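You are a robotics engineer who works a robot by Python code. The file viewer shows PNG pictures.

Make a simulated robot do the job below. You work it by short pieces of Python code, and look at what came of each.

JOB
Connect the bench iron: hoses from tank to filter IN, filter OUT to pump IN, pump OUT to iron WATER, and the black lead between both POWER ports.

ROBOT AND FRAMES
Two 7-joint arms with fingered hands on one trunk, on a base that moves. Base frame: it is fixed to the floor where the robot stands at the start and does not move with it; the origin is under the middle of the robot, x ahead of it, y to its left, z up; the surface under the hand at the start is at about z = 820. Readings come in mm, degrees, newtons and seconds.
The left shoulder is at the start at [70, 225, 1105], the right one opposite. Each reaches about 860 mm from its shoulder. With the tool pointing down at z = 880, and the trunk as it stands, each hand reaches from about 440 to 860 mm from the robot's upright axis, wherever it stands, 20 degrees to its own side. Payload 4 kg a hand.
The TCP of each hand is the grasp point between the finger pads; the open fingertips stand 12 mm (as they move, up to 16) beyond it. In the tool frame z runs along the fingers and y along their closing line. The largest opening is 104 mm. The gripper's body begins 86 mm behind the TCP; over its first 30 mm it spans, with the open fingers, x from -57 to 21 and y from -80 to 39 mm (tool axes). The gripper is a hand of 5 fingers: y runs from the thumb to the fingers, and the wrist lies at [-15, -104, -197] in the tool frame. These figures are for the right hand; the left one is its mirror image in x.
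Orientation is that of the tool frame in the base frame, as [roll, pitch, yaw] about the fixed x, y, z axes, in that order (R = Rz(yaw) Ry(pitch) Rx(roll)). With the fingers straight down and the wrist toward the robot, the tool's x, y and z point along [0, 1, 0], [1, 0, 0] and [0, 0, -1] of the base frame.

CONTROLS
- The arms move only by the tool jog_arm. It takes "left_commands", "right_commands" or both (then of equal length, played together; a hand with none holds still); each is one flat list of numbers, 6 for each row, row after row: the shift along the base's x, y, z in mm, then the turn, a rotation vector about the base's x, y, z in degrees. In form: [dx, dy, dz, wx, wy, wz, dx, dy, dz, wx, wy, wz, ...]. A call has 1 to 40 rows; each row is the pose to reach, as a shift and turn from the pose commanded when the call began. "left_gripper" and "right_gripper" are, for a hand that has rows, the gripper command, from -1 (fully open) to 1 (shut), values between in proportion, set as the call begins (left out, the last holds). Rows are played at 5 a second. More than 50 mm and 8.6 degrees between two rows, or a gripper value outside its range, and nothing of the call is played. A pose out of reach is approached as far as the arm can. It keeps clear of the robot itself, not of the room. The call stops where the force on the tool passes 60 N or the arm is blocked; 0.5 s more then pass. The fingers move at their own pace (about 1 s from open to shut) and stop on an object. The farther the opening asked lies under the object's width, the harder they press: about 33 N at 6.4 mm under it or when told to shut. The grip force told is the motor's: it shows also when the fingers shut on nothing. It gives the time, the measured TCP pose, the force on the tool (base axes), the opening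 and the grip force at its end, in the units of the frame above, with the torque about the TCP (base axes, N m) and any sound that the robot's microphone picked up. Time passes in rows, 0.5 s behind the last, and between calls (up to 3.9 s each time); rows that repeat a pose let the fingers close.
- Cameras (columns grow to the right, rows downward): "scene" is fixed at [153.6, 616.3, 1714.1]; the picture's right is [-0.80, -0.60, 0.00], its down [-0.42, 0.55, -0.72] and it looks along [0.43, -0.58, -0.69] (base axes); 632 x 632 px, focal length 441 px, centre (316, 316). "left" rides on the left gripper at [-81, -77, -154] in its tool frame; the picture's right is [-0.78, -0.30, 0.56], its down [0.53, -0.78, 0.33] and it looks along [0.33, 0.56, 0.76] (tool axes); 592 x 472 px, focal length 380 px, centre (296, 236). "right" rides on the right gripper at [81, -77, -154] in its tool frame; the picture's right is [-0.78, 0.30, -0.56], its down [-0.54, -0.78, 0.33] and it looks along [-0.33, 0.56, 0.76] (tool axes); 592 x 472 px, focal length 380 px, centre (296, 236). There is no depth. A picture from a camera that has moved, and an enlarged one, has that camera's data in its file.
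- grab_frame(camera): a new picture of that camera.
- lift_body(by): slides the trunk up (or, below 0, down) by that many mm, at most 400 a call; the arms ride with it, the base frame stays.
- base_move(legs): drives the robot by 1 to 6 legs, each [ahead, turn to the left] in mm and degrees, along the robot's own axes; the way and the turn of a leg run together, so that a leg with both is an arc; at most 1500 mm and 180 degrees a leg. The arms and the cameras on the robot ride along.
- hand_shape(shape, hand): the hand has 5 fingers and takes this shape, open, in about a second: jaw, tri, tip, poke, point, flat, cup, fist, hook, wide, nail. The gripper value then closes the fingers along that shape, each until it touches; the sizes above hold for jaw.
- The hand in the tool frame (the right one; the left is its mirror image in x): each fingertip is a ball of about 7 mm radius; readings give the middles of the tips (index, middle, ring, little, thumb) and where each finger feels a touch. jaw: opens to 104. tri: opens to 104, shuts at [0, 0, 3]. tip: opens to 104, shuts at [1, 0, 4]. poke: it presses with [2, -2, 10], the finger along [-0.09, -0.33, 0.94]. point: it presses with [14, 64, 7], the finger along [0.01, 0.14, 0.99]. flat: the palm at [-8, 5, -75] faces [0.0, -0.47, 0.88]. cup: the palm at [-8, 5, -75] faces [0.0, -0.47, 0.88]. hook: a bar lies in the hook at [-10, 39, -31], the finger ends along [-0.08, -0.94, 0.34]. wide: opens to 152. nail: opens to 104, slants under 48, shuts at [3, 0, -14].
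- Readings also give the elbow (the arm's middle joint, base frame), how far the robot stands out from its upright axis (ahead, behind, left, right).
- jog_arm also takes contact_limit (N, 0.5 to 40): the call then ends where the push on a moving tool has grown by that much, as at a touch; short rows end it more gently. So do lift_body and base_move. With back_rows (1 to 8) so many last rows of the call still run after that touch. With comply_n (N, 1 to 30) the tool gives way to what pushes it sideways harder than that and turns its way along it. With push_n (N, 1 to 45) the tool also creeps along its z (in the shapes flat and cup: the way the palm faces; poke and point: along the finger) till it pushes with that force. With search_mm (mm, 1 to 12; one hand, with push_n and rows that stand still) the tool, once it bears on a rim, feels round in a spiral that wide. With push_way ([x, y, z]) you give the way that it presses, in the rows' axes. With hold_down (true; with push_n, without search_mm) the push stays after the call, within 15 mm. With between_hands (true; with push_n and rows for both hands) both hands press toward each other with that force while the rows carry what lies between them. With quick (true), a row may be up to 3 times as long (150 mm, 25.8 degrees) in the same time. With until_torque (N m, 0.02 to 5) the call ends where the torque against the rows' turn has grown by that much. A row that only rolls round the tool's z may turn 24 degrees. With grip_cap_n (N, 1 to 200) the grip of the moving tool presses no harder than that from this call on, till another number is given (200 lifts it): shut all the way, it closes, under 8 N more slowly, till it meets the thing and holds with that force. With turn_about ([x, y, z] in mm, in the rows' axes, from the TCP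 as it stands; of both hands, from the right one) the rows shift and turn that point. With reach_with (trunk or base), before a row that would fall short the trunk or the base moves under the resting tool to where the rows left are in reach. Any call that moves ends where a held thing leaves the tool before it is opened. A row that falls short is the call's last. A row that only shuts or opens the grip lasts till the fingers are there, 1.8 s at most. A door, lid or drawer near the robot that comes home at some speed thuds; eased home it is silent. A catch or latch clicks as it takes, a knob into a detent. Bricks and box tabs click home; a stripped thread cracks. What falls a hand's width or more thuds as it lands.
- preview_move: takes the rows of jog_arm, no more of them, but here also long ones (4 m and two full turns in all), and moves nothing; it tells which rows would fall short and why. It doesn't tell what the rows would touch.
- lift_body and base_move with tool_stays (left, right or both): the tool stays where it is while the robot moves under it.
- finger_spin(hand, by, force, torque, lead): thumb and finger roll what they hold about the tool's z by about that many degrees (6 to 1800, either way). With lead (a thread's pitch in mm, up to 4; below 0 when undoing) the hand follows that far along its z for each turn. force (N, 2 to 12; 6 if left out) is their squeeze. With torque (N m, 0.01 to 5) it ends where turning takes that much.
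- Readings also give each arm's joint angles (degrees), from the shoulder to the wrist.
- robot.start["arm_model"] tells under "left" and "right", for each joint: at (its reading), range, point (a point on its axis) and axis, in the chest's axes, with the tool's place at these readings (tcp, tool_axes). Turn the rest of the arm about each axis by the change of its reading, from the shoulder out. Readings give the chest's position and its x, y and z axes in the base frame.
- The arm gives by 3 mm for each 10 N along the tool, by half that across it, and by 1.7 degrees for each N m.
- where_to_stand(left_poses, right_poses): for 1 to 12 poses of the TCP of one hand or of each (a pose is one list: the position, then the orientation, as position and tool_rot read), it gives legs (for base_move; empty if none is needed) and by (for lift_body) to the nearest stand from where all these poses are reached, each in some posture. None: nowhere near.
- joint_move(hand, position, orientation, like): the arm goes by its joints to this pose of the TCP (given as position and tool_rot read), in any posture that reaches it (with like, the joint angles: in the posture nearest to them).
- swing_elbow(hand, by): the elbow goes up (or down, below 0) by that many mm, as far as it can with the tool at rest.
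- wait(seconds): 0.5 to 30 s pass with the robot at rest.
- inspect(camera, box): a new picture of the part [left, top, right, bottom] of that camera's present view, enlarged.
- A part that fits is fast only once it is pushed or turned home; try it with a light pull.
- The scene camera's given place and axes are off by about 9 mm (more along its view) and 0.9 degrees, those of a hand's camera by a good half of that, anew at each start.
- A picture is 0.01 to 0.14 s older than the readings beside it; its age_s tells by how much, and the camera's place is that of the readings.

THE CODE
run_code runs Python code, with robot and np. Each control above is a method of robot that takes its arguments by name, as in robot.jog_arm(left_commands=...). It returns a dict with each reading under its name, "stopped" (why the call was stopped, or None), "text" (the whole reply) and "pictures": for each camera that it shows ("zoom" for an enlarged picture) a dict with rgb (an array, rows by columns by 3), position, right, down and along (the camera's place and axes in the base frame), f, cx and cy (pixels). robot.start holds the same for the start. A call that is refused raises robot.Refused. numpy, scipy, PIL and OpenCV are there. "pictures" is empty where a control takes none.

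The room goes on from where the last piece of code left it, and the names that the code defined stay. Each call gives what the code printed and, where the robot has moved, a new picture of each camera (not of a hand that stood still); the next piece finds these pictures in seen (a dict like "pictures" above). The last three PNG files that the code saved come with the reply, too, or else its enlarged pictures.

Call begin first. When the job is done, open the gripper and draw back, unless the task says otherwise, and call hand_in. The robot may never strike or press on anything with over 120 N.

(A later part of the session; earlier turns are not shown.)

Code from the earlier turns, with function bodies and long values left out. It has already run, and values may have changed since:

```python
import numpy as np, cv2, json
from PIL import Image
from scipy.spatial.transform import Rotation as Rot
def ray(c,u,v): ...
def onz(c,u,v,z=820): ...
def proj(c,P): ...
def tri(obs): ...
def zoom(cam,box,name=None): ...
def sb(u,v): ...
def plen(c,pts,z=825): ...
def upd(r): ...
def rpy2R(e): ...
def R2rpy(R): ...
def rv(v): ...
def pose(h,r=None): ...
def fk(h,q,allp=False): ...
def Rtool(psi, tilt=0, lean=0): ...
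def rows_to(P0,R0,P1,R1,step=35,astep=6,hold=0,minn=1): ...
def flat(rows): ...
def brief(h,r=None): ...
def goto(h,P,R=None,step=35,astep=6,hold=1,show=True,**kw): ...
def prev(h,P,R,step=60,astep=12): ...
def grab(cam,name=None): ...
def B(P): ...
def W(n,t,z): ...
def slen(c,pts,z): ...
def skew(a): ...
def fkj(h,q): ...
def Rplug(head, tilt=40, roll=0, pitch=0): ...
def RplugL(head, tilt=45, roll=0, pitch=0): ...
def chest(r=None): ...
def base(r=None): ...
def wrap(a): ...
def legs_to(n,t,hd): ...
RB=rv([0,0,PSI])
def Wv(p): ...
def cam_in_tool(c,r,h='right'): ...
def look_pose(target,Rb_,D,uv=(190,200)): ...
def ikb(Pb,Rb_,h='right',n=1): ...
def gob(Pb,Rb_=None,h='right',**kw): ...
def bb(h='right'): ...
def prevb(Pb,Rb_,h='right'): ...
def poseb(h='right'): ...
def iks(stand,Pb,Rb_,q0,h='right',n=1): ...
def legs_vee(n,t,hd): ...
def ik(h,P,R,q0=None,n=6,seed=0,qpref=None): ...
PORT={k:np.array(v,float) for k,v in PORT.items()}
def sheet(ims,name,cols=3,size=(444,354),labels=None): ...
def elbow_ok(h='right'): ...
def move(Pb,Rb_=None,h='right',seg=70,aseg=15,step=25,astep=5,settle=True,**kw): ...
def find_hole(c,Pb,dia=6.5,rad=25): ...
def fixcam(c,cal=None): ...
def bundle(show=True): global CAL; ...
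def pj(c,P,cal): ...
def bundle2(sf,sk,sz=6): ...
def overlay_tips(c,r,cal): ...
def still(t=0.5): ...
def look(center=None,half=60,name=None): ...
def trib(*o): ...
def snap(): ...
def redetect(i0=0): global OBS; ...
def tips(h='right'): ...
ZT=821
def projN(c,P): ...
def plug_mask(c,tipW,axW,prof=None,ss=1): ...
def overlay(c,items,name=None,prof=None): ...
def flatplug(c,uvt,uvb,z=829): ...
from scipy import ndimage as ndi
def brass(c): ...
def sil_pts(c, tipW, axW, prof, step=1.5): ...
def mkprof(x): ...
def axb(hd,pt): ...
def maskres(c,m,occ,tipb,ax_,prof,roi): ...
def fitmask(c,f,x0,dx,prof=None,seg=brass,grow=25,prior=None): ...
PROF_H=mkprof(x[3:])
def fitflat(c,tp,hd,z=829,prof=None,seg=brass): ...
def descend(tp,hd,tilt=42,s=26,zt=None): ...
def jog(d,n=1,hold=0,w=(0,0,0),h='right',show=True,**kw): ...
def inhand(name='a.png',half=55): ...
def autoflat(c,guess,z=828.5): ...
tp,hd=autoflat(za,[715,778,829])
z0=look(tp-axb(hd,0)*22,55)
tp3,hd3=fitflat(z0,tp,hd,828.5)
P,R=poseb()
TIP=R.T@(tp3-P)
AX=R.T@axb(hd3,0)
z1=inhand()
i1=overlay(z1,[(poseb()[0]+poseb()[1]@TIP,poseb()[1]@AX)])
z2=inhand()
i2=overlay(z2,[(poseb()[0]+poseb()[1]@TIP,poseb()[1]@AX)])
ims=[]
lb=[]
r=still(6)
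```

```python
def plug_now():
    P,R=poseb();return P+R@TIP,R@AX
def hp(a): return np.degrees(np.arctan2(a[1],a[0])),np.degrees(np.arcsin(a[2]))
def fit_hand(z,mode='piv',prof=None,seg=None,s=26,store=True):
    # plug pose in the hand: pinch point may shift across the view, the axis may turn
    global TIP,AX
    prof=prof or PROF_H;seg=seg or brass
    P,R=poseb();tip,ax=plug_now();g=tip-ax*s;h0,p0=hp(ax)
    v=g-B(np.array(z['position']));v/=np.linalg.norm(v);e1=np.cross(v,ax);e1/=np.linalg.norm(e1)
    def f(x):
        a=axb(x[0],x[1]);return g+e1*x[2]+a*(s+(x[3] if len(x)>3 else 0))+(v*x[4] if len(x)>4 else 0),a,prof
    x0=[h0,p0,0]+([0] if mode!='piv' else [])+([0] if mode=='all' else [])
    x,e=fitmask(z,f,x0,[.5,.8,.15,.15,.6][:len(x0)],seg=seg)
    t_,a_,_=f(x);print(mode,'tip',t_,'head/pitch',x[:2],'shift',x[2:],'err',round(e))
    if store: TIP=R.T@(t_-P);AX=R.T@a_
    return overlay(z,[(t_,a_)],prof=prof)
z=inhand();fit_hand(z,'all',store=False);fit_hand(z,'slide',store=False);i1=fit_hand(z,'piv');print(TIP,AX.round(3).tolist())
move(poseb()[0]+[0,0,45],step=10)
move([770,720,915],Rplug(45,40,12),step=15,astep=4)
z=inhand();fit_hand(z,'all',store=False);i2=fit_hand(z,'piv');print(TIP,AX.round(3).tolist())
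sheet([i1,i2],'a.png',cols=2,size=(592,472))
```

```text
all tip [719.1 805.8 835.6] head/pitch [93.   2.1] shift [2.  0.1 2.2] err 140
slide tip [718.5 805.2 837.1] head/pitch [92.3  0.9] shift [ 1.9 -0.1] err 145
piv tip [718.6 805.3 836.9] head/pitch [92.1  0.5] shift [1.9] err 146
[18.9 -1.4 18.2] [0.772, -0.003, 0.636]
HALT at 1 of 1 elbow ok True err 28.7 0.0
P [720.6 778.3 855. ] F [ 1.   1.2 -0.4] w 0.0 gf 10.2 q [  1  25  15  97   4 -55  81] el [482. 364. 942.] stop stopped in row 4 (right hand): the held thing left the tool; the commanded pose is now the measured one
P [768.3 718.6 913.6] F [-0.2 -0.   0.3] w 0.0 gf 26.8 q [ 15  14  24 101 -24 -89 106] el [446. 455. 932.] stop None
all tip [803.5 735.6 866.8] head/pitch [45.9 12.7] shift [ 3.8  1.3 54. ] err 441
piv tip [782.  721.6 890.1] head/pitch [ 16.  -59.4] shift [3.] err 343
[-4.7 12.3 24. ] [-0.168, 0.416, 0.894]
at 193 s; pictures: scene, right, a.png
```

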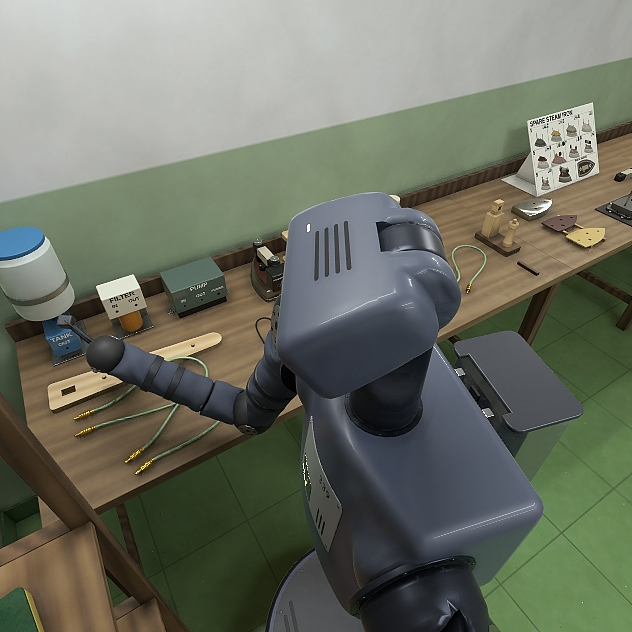

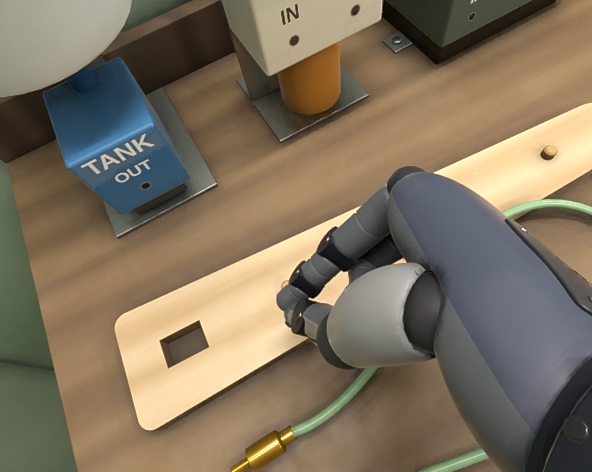

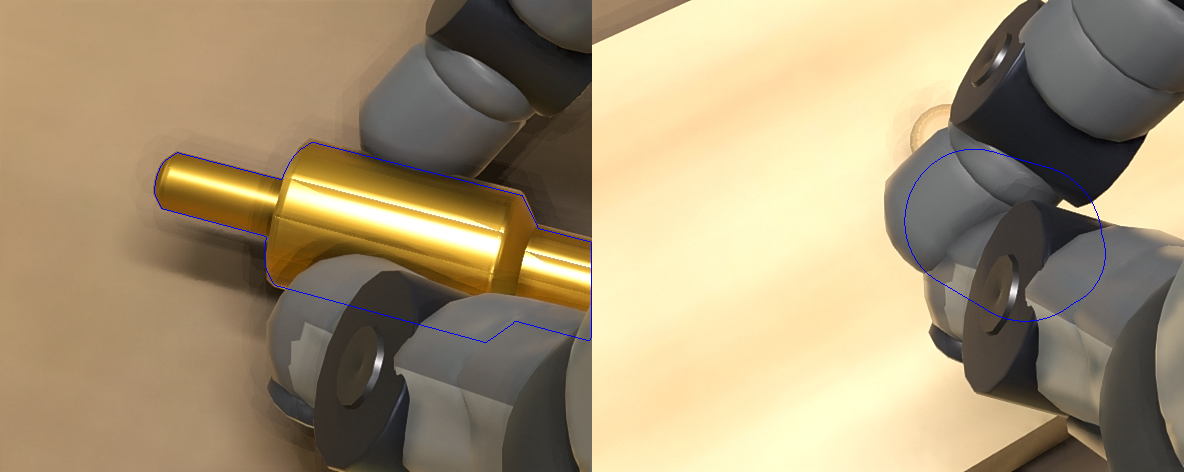

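```python
r=jog([0,0,0],1,4,show=False,right_gripper=0.55,grip_cap_n=6)
move([700,745,885],Rplug(90,40,0))
za=look([715,778,829],60)
tp,hd=autoflat(za,[715,778,829]);i0=overlay(za,[(tp,axb(hd,0))],'a.png');
```

```text
P [700.1 744.7 885. ] F [0.1 0.1 0.1] w 22.6 gf 0.0 q [ -5  23  19 109   3 -63  81] el [464. 340. 936.] stop None
fit tip [719.3 806. ] head 92.1 err 29
at 200 s; pictures: scene, right, a.png
```

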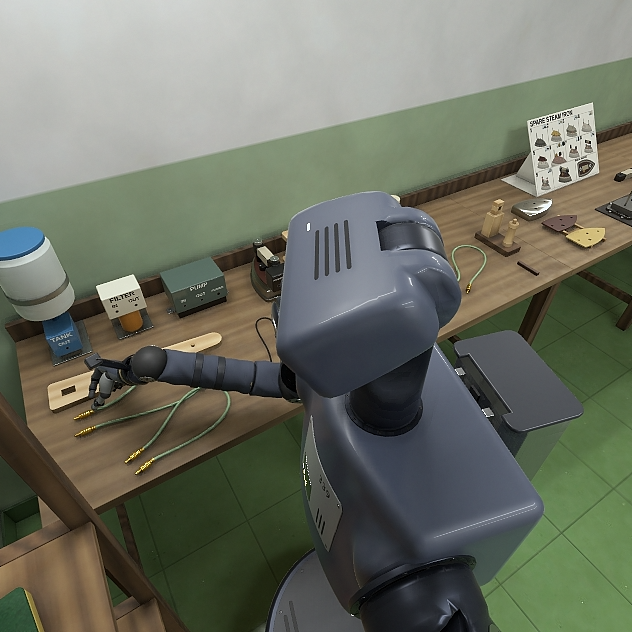

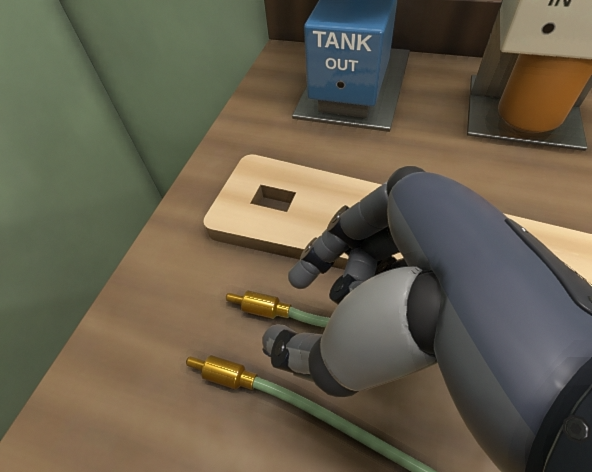

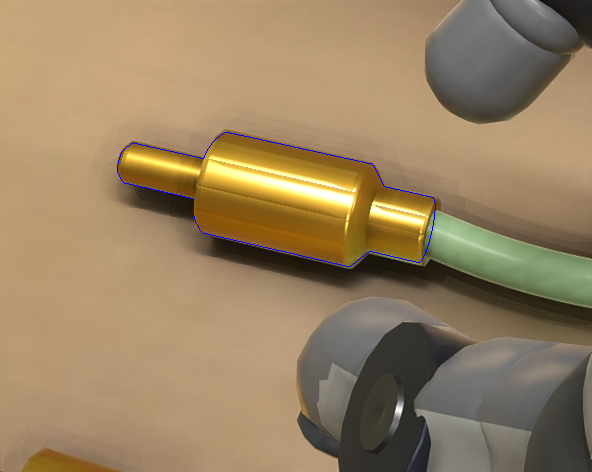

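```python
def grasp(tp,hd,tilt=40,cap=6,s=26,z=828.5,prof=None,seg=None):
    global TIP,AX
    descend(tp,hd,tilt=tilt,s=s)
    r=jog([0,0,0],1,2,push_n=2,push_way=[0,0,-1],show=False)
    r=jog([0,0,0],1,8,right_gripper=1,grip_cap_n=cap,push_n=2,push_way=[0,0,-1]);print(r.get('right_touch'),r['right_fingertips'][0],r['right_fingertips'][4])
    z0=look(tp-axb(hd,0)*22,55);tp3,hd3=fitflat(z0,tp,hd,z,prof,seg or brass)
    P,R=poseb();TIP=R.T@(tp3-P);AX=R.T@axb(hd3,0);print('in hand',TIP,AX.round(3).tolist())
    return z0
z0=grasp(tp,hd)
ims=[];lb=[]
for k in range(6):
    r=jog([0,0,6],2,3);print(r.get('right_touch'),r['right_ft_torque'])
    ims.append(zoom('right',[230,262,340,350])['rgb']);lb.append('%d %.1f'%(k,r['right_finger_force']))
    if r['stopped']: break
sheet(ims,'a.png',labels=lb)
```

```text
P [721.6 779.  855.1] F [ 0.6  0.6 -0.4] w 22.6 gf 0.1 q [  0  25  16  97   5 -55  80] el [480. 364. 941.] stop None
P [721.2 777.  840.4] F [ 0.2  0.  -0.1] w 22.6 gf 0.0 q [  0  24  15  96   2 -53  80] el [472. 364. 938.] stop None
P [720.  777.2 832.3] F [-1.2 -0.6 -0.3] w 24.8 gf 0.0 q [  0  24  15  94   3 -52  80] el [474. 365. 933.] stop stopped in row 8 (right hand): the force on the tool changed by as much as was asked; the commanded pose now lies on the row's line, as far along as the tool got
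touch None goal [721.  777.9 832.5]
[[738.  780.8 829.6]
 [699.7 778.5 830.2]]
P [719.9 777.1 832. ] F [-0.2 -0.1  2.1] w 10.7 gf 6.5 q [  0  24  15  94   3 -52  80] el [475. 367. 936.] stop None
[[-0.4, 6.9, 5.5], None, None, None, [-1.0, -9.1, 4.8]] [2.1, 11.7, 4.3] [1.8, -13.5, 3.0]
fit tip [718.4 804.9] head 92.1 err 183
in hand [19.1 -0.6 20.7] [0.767, -0.001, 0.641]
P [719.7 777.7 836.5] F [-0.1 -0.  -0.3] w 9.5 gf 2.7 q [  0  24  15  95   3 -52  80] el [475. 368. 935.] stop None
[[0.1, 7.3, 5.4], None, None, None, [0.3, -8.4, 4.3]] [0.0, -0.01, 0.0]
P [718.3 778.  844.3] F [ 0.1  0.1 -0.3] w 9.5 gf 2.5 q [  0  24  15  96   3 -54  80] el [474. 365. 936.] stop None
[[0.1, 7.9, 4.2], None, None, None, [0.0, -8.0, 4.6]] [0.03, -0.01, 0.02]
P [720.9 776.7 849.5] F [-0.1 -0.2 -0.1] w 9.5 gf 2.8 q [  0  24  16  97   4 -54  79] el [474. 365. 940.] stop None
[[-0.1, 6.8, 5.2], None, None, None, [0.3, -7.8, 3.9]] [0.0, -0.02, 0.02]
P [720.6 776.9 855.2] F [-0.1  0.2 -0.3] w 9.5 gf 3.2 q [  0  24  16  98   4 -56  79] el [477. 367. 940.] stop None
[[-0.1, 7.2, 5.2], None, None, None, [-0.6, -8.4, 4.3]] [-0.01, 0.01, -0.02]
P [720.7 776.4 860.2] F [-0.1  0.4 -0.7] w 9.6 gf 3.2 q [  1  25  16  98   4 -56  79] el [477. 366. 940.] stop None
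[[-0.4, 6.7, 3.7], None, None, None, [1.6, -8.1, 3.8]] [0.0, -0.01, 0.01]
P [720.6 777.7 867.2] F [ 0.2 -0.  -0.3] w 9.6 gf 2.4 q [  1  25  16  99   4 -58  79] el [482. 365. 939.] stop None
[[0.1, 6.8, 4.9], None, None, None, [1.6, -8.4, 4.4]] [0.02, -0.01, -0.01]
at 215 s; pictures: scene, right, a.png
```

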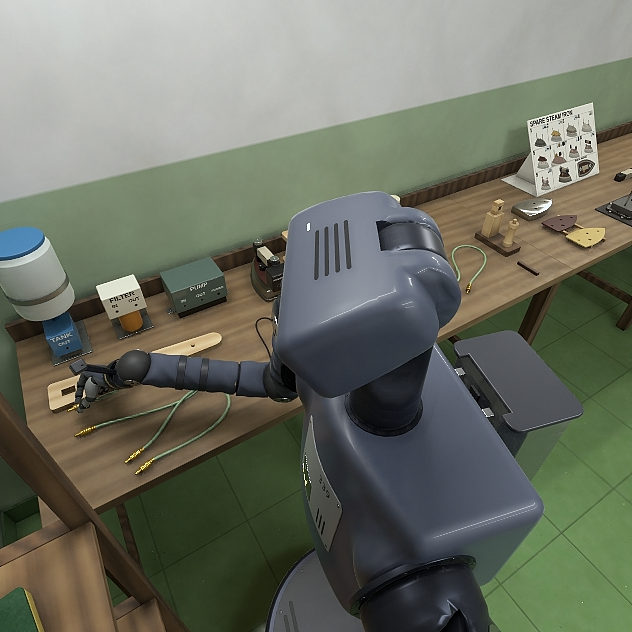

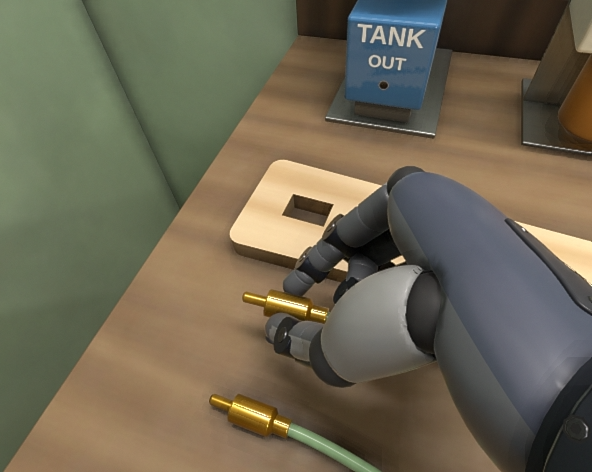

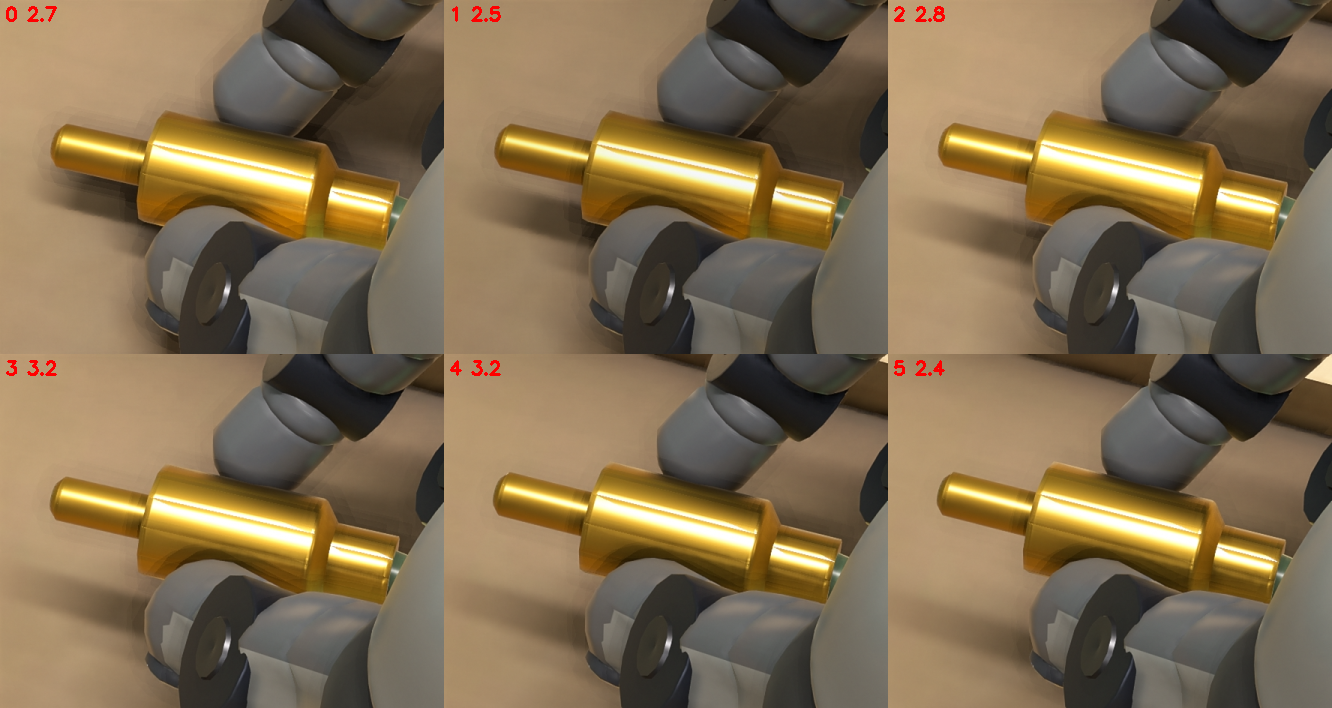

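```python
z=inhand();i1=fit_hand(z,'slide');print(TIP,AX.round(3).tolist())
ok=move([740,750,895],Rplug(70,40,5),step=8,astep=3,right_gripper=1,grip_cap_n=8)
if ok:
    z=inhand();i2=fit_hand(z,'piv');print(TIP,AX.round(3).tolist())
    ok=move([775,710,915],Rplug(45,40,12),step=8,astep=3)
    z=inhand();i3=fit_hand(z,'piv');print(TIP,AX.round(3).tolist())
    sheet([i1,i2,i3],'a.png',cols=3,size=(592,472))
```

```text
slide tip [719.  806.1 865.4] head/pitch [93.8  3.1] shift [1.  0.6] err 68
[20.7 -0.4 19.6] [0.801, -0.029, 0.598]
P [741.3 749.7 894.9] F [ 0.2 -0.2 -0.4] w 10.4 gf 3.9 q [  6  18  20 103 -11 -74  92] el [458. 407. 931.] stop None
piv tip [748.1 776.6 898.9] head/pitch [73.1 17.2] shift [-1.2] err 177
[23.4 -2.7 14.7] [0.916, -0.073, 0.394]
P [775.1 709.6 914.1] F [-0.3 -0.1 -0.3] w 11.5 gf 3.9 q [ 14  14  25 102 -23 -88 105] el [445. 448. 932.] stop None
piv tip [789.7 729.2 923.3] head/pitch [50.5 29.8] shift [0.3] err 237
[24.6 -5.3  9.5] [0.962, -0.183, 0.201]
at 224 s; pictures: scene, right, a.png
```

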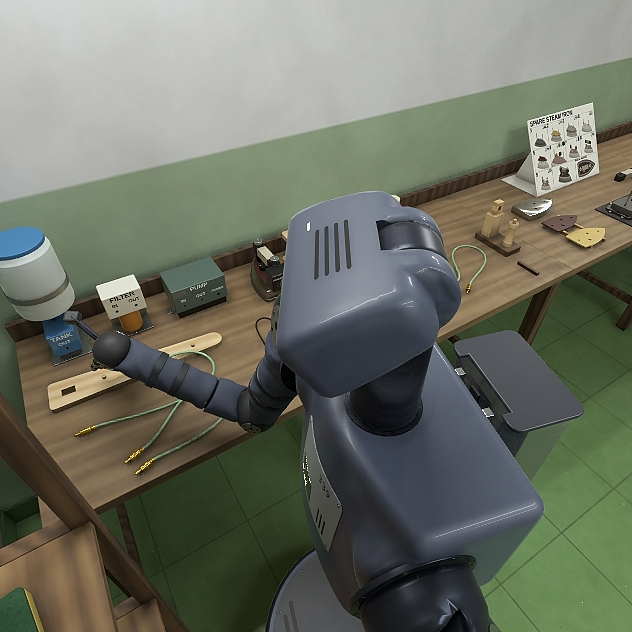

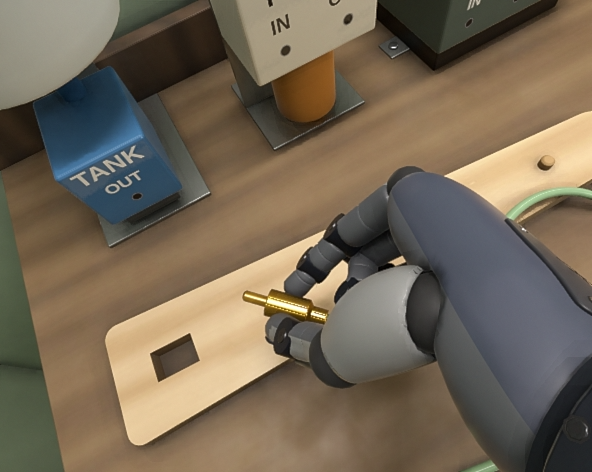

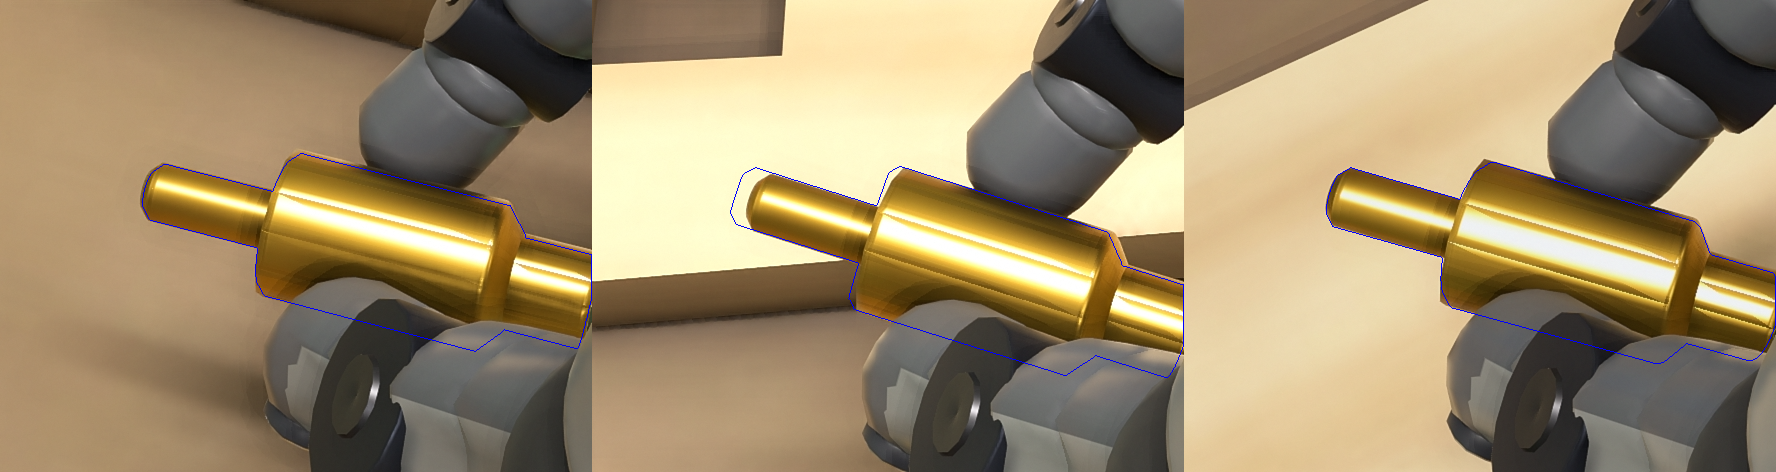

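```python
def camb(c): return B(np.array(c['position'])),RB.T@np.array([c['right'],c['down'],c['along']]).T
def to_cam(c,tip,ax):
    p,M=camb(c);return M.T@(tip-p),M.T@ax
def from_cam(c,tc,ac):
    p,M=camb(c);return p+M@tc,M@ac
def contour_pts(c,tipb,ax_,prof):
    # silhouette lines and visible rim arcs as 3D points with a second point that gives the outward way
    cam=B(np.array(c['position']));pts=[];out=[];tag=[]
    for (s0,r0),(s1,r1) in zip(prof[:-1],prof[1:]):
        if s1-s0<4: continue
        for s in np.arange(s0+1.5,s1-1,1.0):
            q=tipb-ax_*s;n=np.cross(ax_,q-cam);n/=np.linalg.norm(n)
            for sg in(1,-1): pts.append(q+sg*n*r0);out.append(sg*n);tag.append(0)
    return pts,out,tag
def edge_fit(c,f,x0,dx,prior=None,rng=(10,5,3,3),occfun=None,dbg=False):
    lab=cv2.cvtColor(c['rgb'],cv2.COLOR_RGB2LAB).astype(np.float32);lab[...,0]*=0.5
    lab=cv2.GaussianBlur(lab,(0,0),1.0);occ=(occfun or (lambda c:brass(c)[1]))(c);h,w=occ.shape
    x=np.array(x0,float);dx=np.array(dx,float);x00=x.copy()
    def sdf(x):
        t_,a_,p_=f(x);m=plug_mask(c,Wv(t_),Wv(a_),p_).astype(np.float32)/255;return cv2.GaussianBlur(m,(0,0),2.0)
    for R_ in rng:
        m=sdf(x);cs,_=cv2.findContours((m>0.5).astype(np.uint8),cv2.RETR_EXTERNAL,cv2.CHAIN_APPROX_NONE);p=max(cs,key=len)[::2,0,:].astype(float)
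        gy,gx=np.gradient(m);ii=(p[:,1].astype(int),p[:,0].astype(int));g=np.c_[gx[ii],gy[ii]];gn=np.linalg.norm(g,axis=1)+1e-9;nrm=-g/gn[:,None]
        ok=(p[:,0]>14)&(p[:,0]<w-15)&(p[:,1]>14)&(p[:,1]<h-15)&~occ[ii]
        p=p+nrm*((m[ii]-0.5)/gn)[:,None];p,nrm,gn=p[ok],nrm[ok],gn[ok]
        ts=np.arange(-R_-1,R_+1.01,0.5);S=p[:,None,:]+nrm[:,None,:]*ts[None,:,None]
        v=np.stack([ndi.map_coordinates(lab[...,k],[S[...,1],S[...,0]],order=1) for k in range(3)],-1)
        gr=np.linalg.norm(v[:,4:]-v[:,:-4],axis=2);j=gr.argmax(1);d=ts[2:-2][j];st=gr.max(1)
        smp=lambda im:ndi.map_coordinates(im,[p[:,1],p[:,0]],order=1)
        J=np.array([(smp(sdf(x+np.eye(len(x))[i]*dx[i]))-smp(sdf(x-np.eye(len(x))[i]*dx[i])))/2/gn for i in range(len(x))]).T
        w0=(st>4).astype(float);u=np.zeros(len(x));pr=np.zeros(len(x)) if prior is None else (dx/np.array(prior))**2*8
        for it in range(10):
            e=d-J@u;wt=w0/(1+(e/max(1,R_/3))**2)
            u=np.linalg.solve(J.T@(J*wt[:,None])+np.diag(pr+1e-3),J.T@(wt*d)-pr*(x-x00)/dx)
        x=x+u*dx
    return x,float(np.median(np.abs(e[w0>0]))),int(w0.sum())
z=look([669,787,829],55) if False else z2
zr=za
x,e,n=edge_fit(zr,lambda x:(np.array([x[0],x[1],828.5]),axb(x[2],0),mkprof(x[3:])),[719.3,806,92.1,2.83,7.14,4.48,13.41,35.47,45.0],[.15,.15,.4,.1,.1,.1,.15,.15,.15],rng=(4,3,3));print(x.round(2).tolist(),e,n)
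PROF_E=mkprof(x[3:]);i0=overlay(zr,[(np.array([x[0],x[1],828.5]),axb(x[2],0))],prof=PROF_E)
x,e,n=edge_fit(z0,lambda x:(np.array([x[0],x[1],828.5]),axb(x[2],0),PROF_E),[718.4,804.9,92.1],[.15,.15,.4]);print(x,e,n)
TC,AC=to_cam(z0,np.array([x[0],x[1],828.5]),axb(x[2],0));print(TC,AC.round(3).tolist());TC0,AC0=TC.copy(),AC.copy()
i1=overlay(z0,[from_cam(z0,TC,AC)],prof=PROF_E)
def shot(box=(222,258,332,346)):
    still();return fixcam(zoom('right',box))
def fit_cam(z,s=26,prof=None,store=True,prior=(10,6,3,1.0,0.7),occfun=None):
    global TC,AC
    prof=prof or PROF_E;tip,ax=from_cam(z,TC,AC);g=tip-ax*s;h0,p0=hp(ax)
    v=g-B(np.array(z['position']));v/=np.linalg.norm(v);e1=np.cross(v,ax);e1/=np.linalg.norm(e1)
    def f(x):
        a=axb(x[0],x[1]);return g+e1*x[2]+a*(s+x[3])+v*x[4],a,prof
    x,e,n=edge_fit(z,f,[h0,p0,0,0,0],[.4,.8,.12,.12,.6],prior=prior,occfun=occfun)
    t_,a_,_=f(x);print('tip',t_,'head/pitch',x[:2],'was',np.array([h0,p0]),'shift',x[2:],'err',round(e,2),n)
    if store: TC,AC=to_cam(z,t_,a_)
    return overlay(z,[(t_,a_)],prof=prof)
z=shot();i2=overlay(z,[from_cam(z,TC,AC)],prof=PROF_E);i3=fit_cam(z)
sheet([i0,i1,i2,i3],'a.png',cols=2,size=(592,472))
```

```text
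[719.49, 805.99, 91.58, 2.87, 7.28, 4.58, 13.53, 35.66, 44.82] 0.03734194672756487 345
[718.5 805.   92.1] 0.5147373032881928 321
[-27.6  32.2 204.3] [-0.952, -0.205, 0.228]
tip [793.4 730.1 913.6] head/pitch [44.6  5.1] was [45.1  0.4] shift [-0.5 -0.2 -0.5] err 0.56 122
at 224 s; pictures: scene, a.png
```

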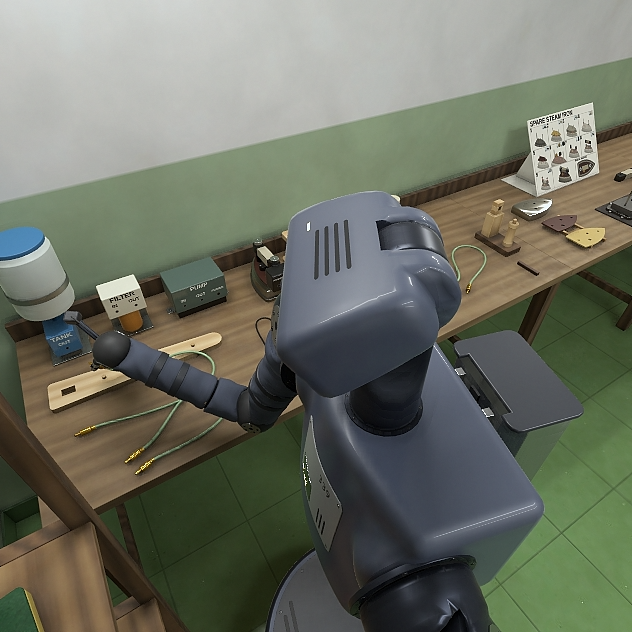

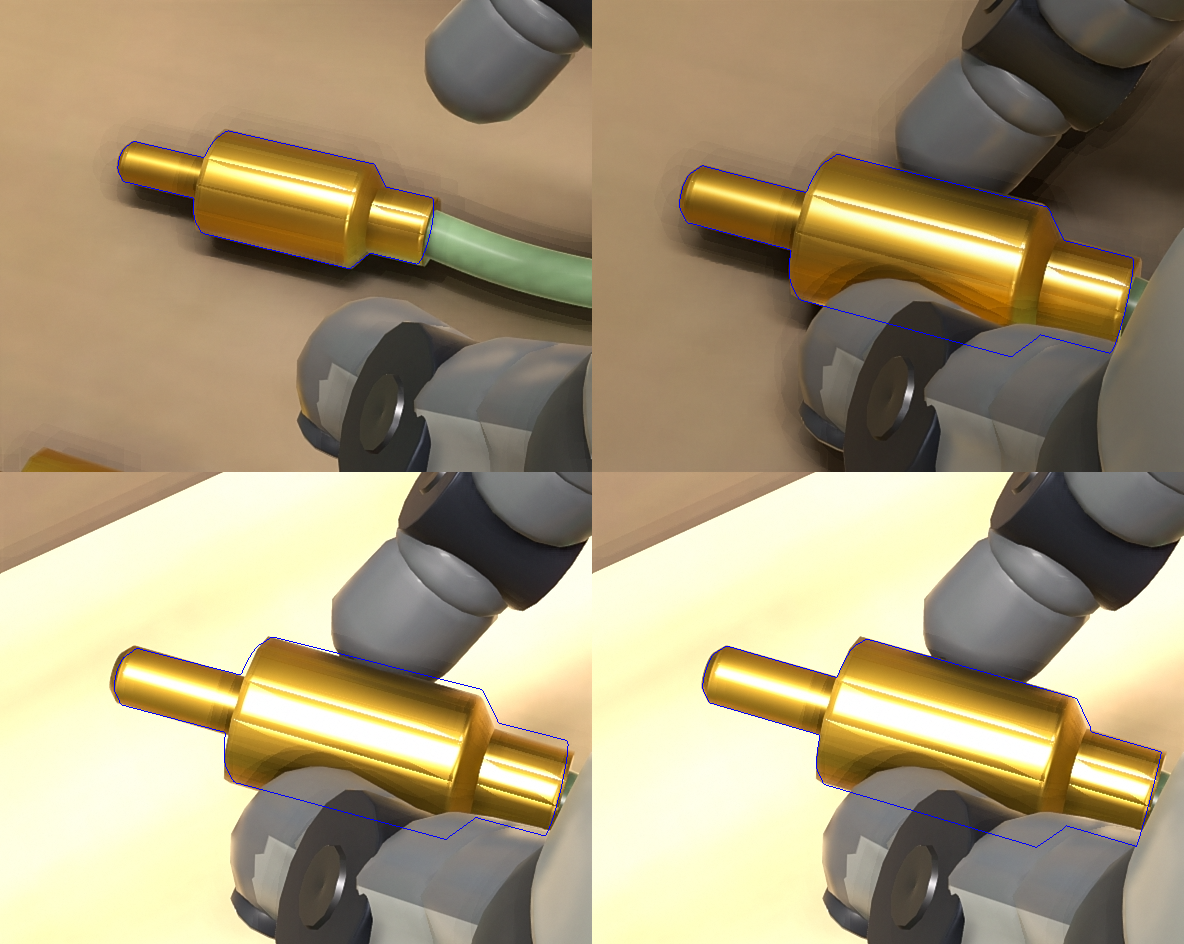

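```python
def rot_between(a,b):
    v=np.cross(a,b);s=np.linalg.norm(v)
    return np.eye(3) if s<1e-9 else Rot.from_rotvec(v/s*np.arctan2(s,a@b)).as_matrix()
def aim(z,target,ax_t=None,big=False,**kw):
    tip,ax=from_cam(z,TC,AC);P,R=poseb();dR=np.eye(3) if ax_t is None else rot_between(ax,np.array(ax_t,float))
    P1=np.array(target)+dR@(P-tip)
    if big: return move(P1,dR@R,step=8,astep=3,**kw)
    w=Rot.from_matrix(dR).as_rotvec(degrees=True);n=int(max(2,np.ceil(np.linalg.norm(P1-P)/4),np.ceil(np.linalg.norm(w)/2)))
    return jog(P1-P,n,2,w,**kw)
ok=move([860,632,925],Rplug(0,40,22),step=8,astep=3)
z=shot();i1=fit_cam(z)
if ok:
    aim(z,PORT['fin']-[22,0,0],[1,0,0])
    z=shot();i2=fit_cam(z)
    sheet([i1,i2],'a.png',cols=2,size=(592,472))
```

```text
P [859.8 632.4 925.4] F [ 0.4  0.1 -0.5] w 11.0 gf 3.6 q [ 30  18  35  83 -39 -98 133] el [484. 515. 974.] stop None
tip [888.8 635.1 926.8] head/pitch [-1.4  6.3] was [-1.   4.9] shift [-0.1 -0.  -0.2] err 0.42 347
P [880.  627.2 927.9] F [-0.2 -0.2 -0. ] w 11.0 gf 3.1 q [  34   22   37   77  -36 -100  128] el [512. 524. 992.] stop None
tip [908.7 630.9 927.5] head/pitch [-0.3 -0.4] was [-0.3 -0. ] shift [ 0.  -0.1 -0.5] err 0.47 347
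at 232 s; pictures: scene, right, a.png
```

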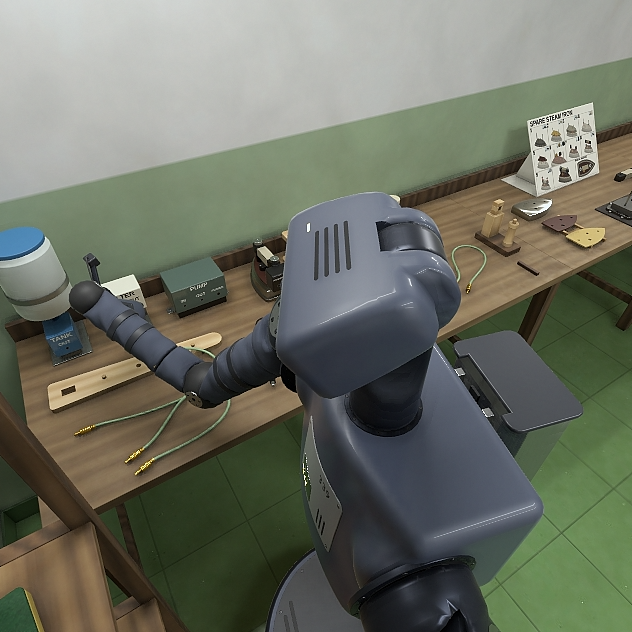

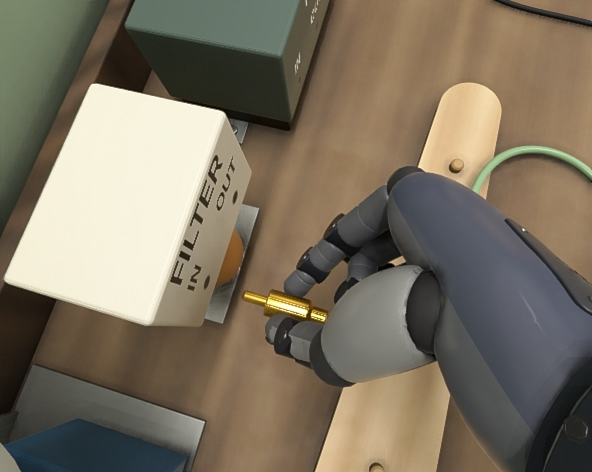

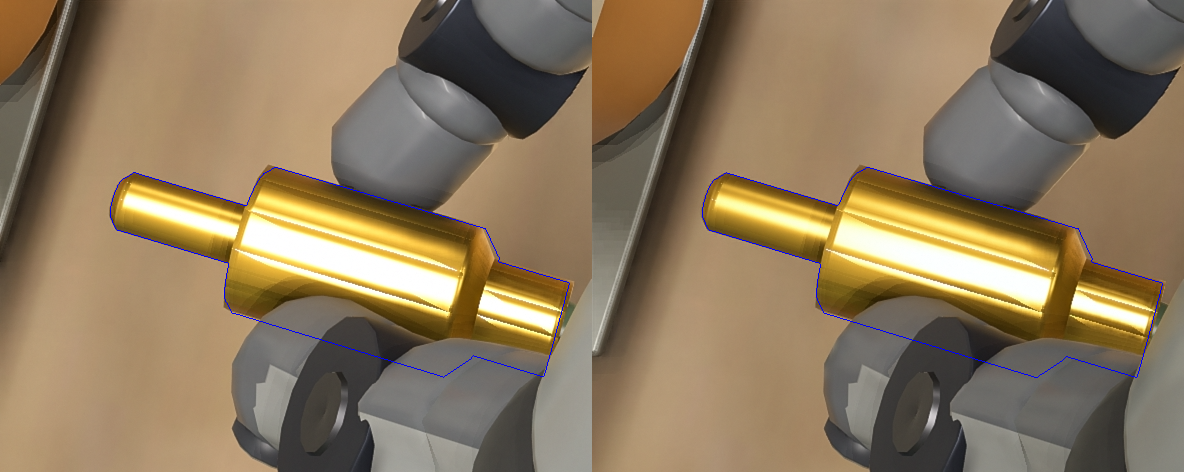

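```python
def hole_px(z,k,rad=6):
    d=find_hole(z,PORT[k],10 if 'pow' in k else 7.2,rad=rad);return None if d is None else d[0]
def hole_now(z,k):
    d=hole_px(z,k)
    if d is None: print('hole not found');return None
    p,v=ray(z,d[0],d[1]);q=Wv(PORT[k]);Pn=B(p+v*((q-p)@v));Pz=B(onz(z,d[0],d[1],PORT[k][2]))
    print(k,'on its height',Pz,'known',PORT[k],'dia',round(d[2],2));return Pz
BOXW=(185,245,325,357)
z=shot(BOXW);i1=fit_cam(z,store=False);H=hole_now(z,'fin')
zo=fixcam(zoom('right',[185,160,285,240]));hole_now(zo,'fout')
aim(z,H-[8,0,0],[1,0,0])
z=shot((205,255,325,351));i2=fit_cam(z,store=False);H=hole_now(z,'fin')
sheet([i1,i2],'a.png',cols=2,size=(592,472))
```

```text
tip [908.6 631.  927.1] head/pitch [-0.3  0.1] was [-0.3 -0.4] shift [-0.   0.1  0.6] err 0.46 231
fin on its height [930.4 630.  926.3] known [930.6 630.5 926.3] dia 7.16
fout on its height [930.9 579.9 926.1] known [930.8 580.6 926.1] dia 7.2
P [894.2 626.7 926.8] F [-0.2  0.2 -0.3] w 11.0 gf 3.1 q [ 35  23  38  73 -36 -98 128] el [ 521.  524. 1000.] stop None
tip [922.5 629.4 926.4] head/pitch [0.6 3.8] was [ 0.3 -0.4] shift [0.  0.3 0.8] err 0.51 222
fin on its height [929.7 629.5 926.3] known [930.6 630.5 926.3] dia 7.7
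at 235 s; pictures: scene, right, a.png
```

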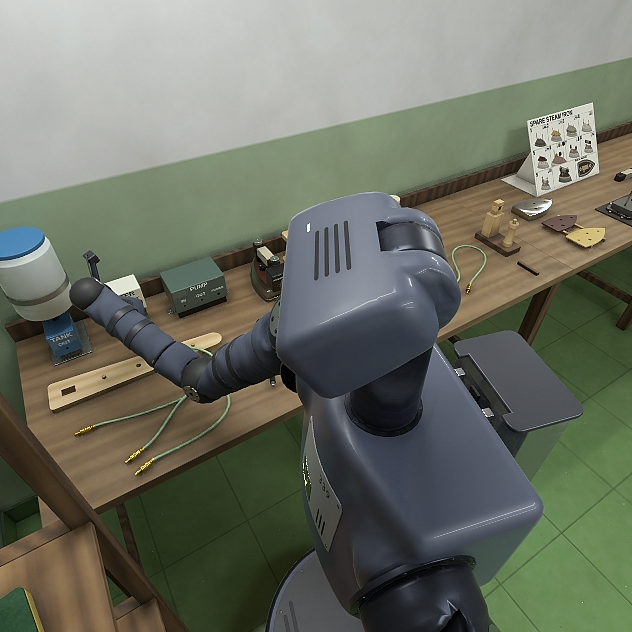

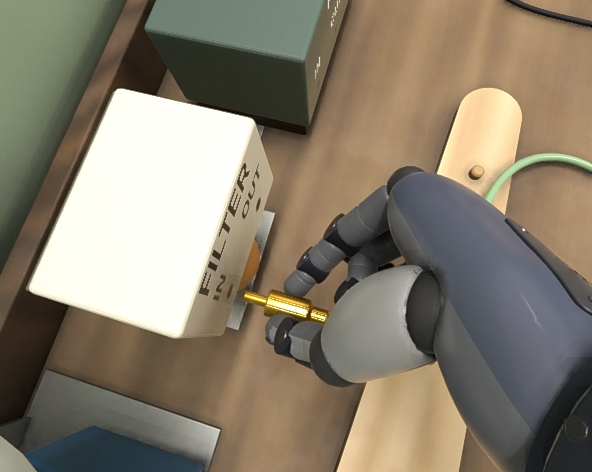

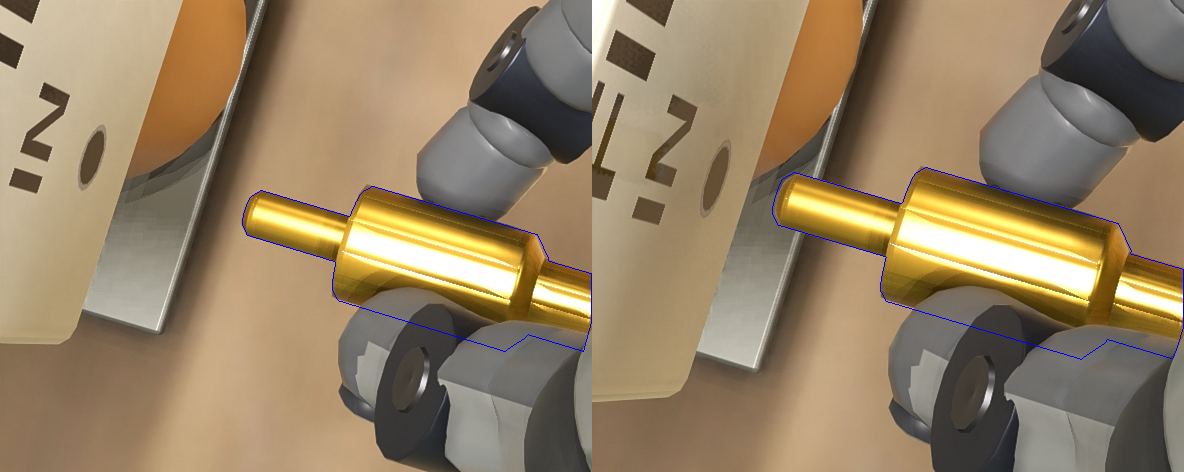

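```python
r=jog([12,0,0],15,0,contact_limit=2.0)
z=shot((205,255,325,351));bb();i1=fit_cam(z,store=False)
Image.fromarray(z['rgb']).save('a.png')
```

```text
P [905.3 626.3 925.1] F [-0.2 -0.7 -0.3] w 0.0 gf 3.9 q [ 36  24  38  70 -36 -96 129] el [ 528.  524. 1007.] stop stopped in row 15 (right hand): the held thing left the tool; the commanded pose is now the measured one
P [905.1 626.3 925.2] F [-0.2 -0.1 -0. ] w 0.0 gf 7.9 q [ 36  24  38  70 -36 -96 129] el [ 528.  524. 1007.] stop None
tip [932.5 629.5 928.7] head/pitch [0.3 8.1] was [0.2 0. ] shift [ 0.8 -0.2 -0.1] err 0.49 39
at 239 s; pictures: scene, right, a.png
```

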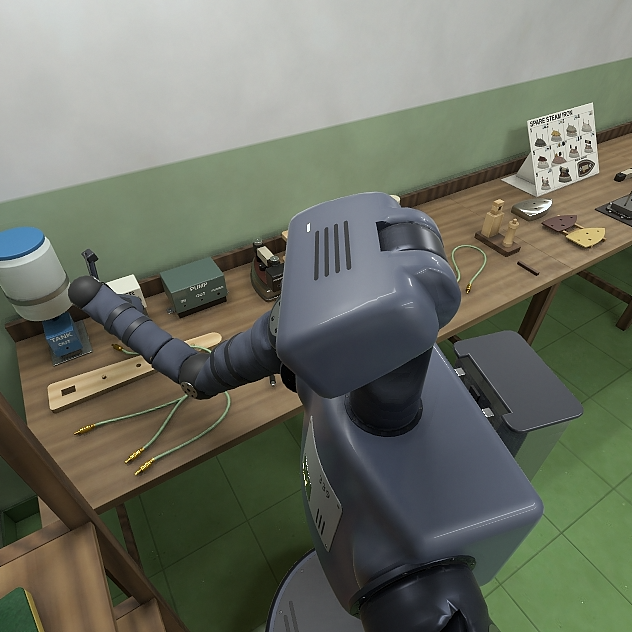

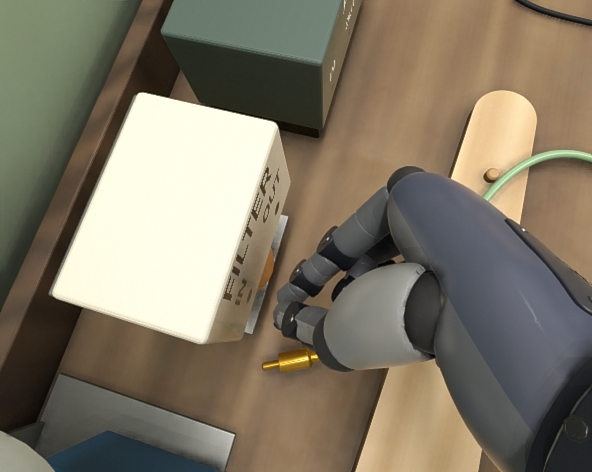

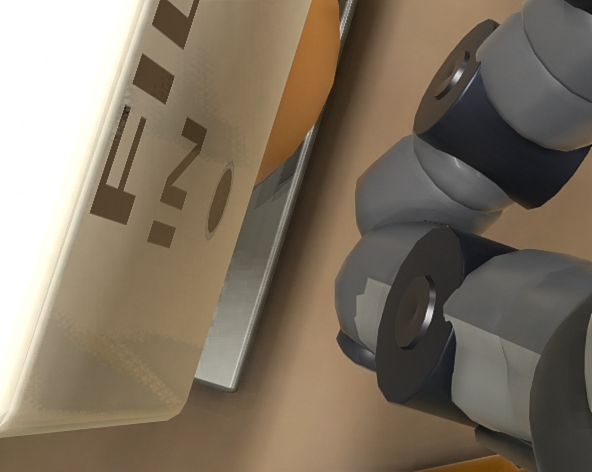

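```python
r=jog([-50,0,0],5,1,right_gripper=0.5)
r=upd(robot.hand_shape(shape='nail',hand='right'))
r=jog([0,0,0],1,4,show=False,right_gripper=0.45)
move([845,640,895],Rplug(25,32,0))
c=look();g=B(onz(c,*proj(c,Wv([895,675,829])),829))
za=look([895,675,829],80)
tp,hd=autoflat(za,[895,675,829]);i0=overlay(za,[(tp,axb(hd,0))],'a.png');
```

```text
P [853.8 628.8 927.8] F [-0.4 -0.5  0.2] w 27.2 gf 0.1 q [  32   18   37   83  -38 -102  127] el [493. 520. 978.] stop None
P [846.7 639.8 896.3] F [-0.3  0.3  0.1] w 28.1 gf 0.0 q [ 21  21  26  84 -37 -95 111] el [488. 474. 959.] stop None
fit tip [925.4 674.6] head 29.1 err 13
at 248 s; pictures: scene, right, a.png
```

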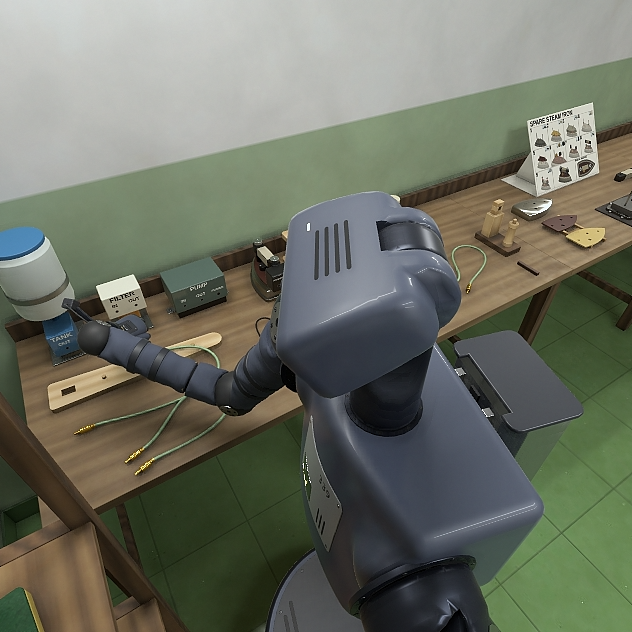

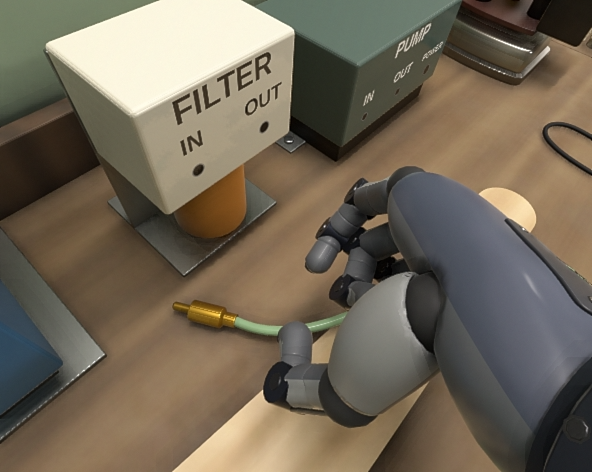

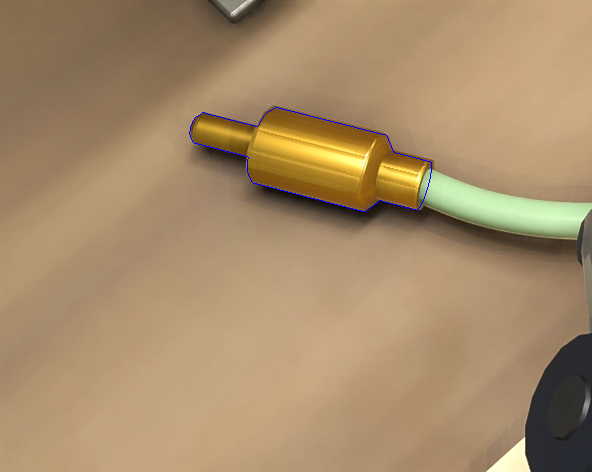

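```python
G=np.array([2.7,-0.6,-14.0])
def descend(tp,hd,tilt=28,s=26,zt=None):
    R_=Rplug(hd,tilt,0);g=tp-axb(hd,0)*s;g[2]=(zt or ZT)+9
    P_=g-R_@G
    r=gob(P_+[0,0,45]-axb(hd,0)*10,R_,step=12,astep=4,hold=1,contact_limit=4)
    if r['stopped']: return False
    r=gob(P_+[0,0,10],R_,step=5,hold=2,contact_limit=3)
    if r['stopped']: print(r.get('right_touch'));return False
    r=gob(P_+[0,0,-5],R_,step=1.2,contact_limit=2)
    print('touch',r.get('right_touch'),'goal',P_);print(tips()[[0,4]]);return True
descend(tp,hd)
zz=shot((230,230,370,342));overlay(zz,[(tp,axb(hd,0))],'a.png',prof=PROF_E);
```

```text
P [897.4 658.9 860.6] F [ 0.2 -0.   0.3] w 28.1 gf 0.1 q [ 29  26  25  63 -34 -84 110] el [521. 495. 990.] stop None
P [906.3 663.2 825.8] F [-0.1  0.3 -0.2] w 28.1 gf 0.1 q [ 31  26  24  54 -35 -78 115] el [528. 502. 994.] stop None
P [907.3 663.4 815.1] F [0.  0.2 0. ] w 28.1 gf 0.1 q [ 31  26  24  52 -36 -76 116] el [529. 502. 994.] stop stopped in row 13 (right hand): the force on the tool changed by as much as was asked; the commanded pose now lies on the row's line, as far along as the tool got
touch None goal [906.6 663.5 816.4]
[[913.8 641.5 828.8]
 [891.6 680.  828.9]]
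at 256 s; pictures: scene, right, a.png
```

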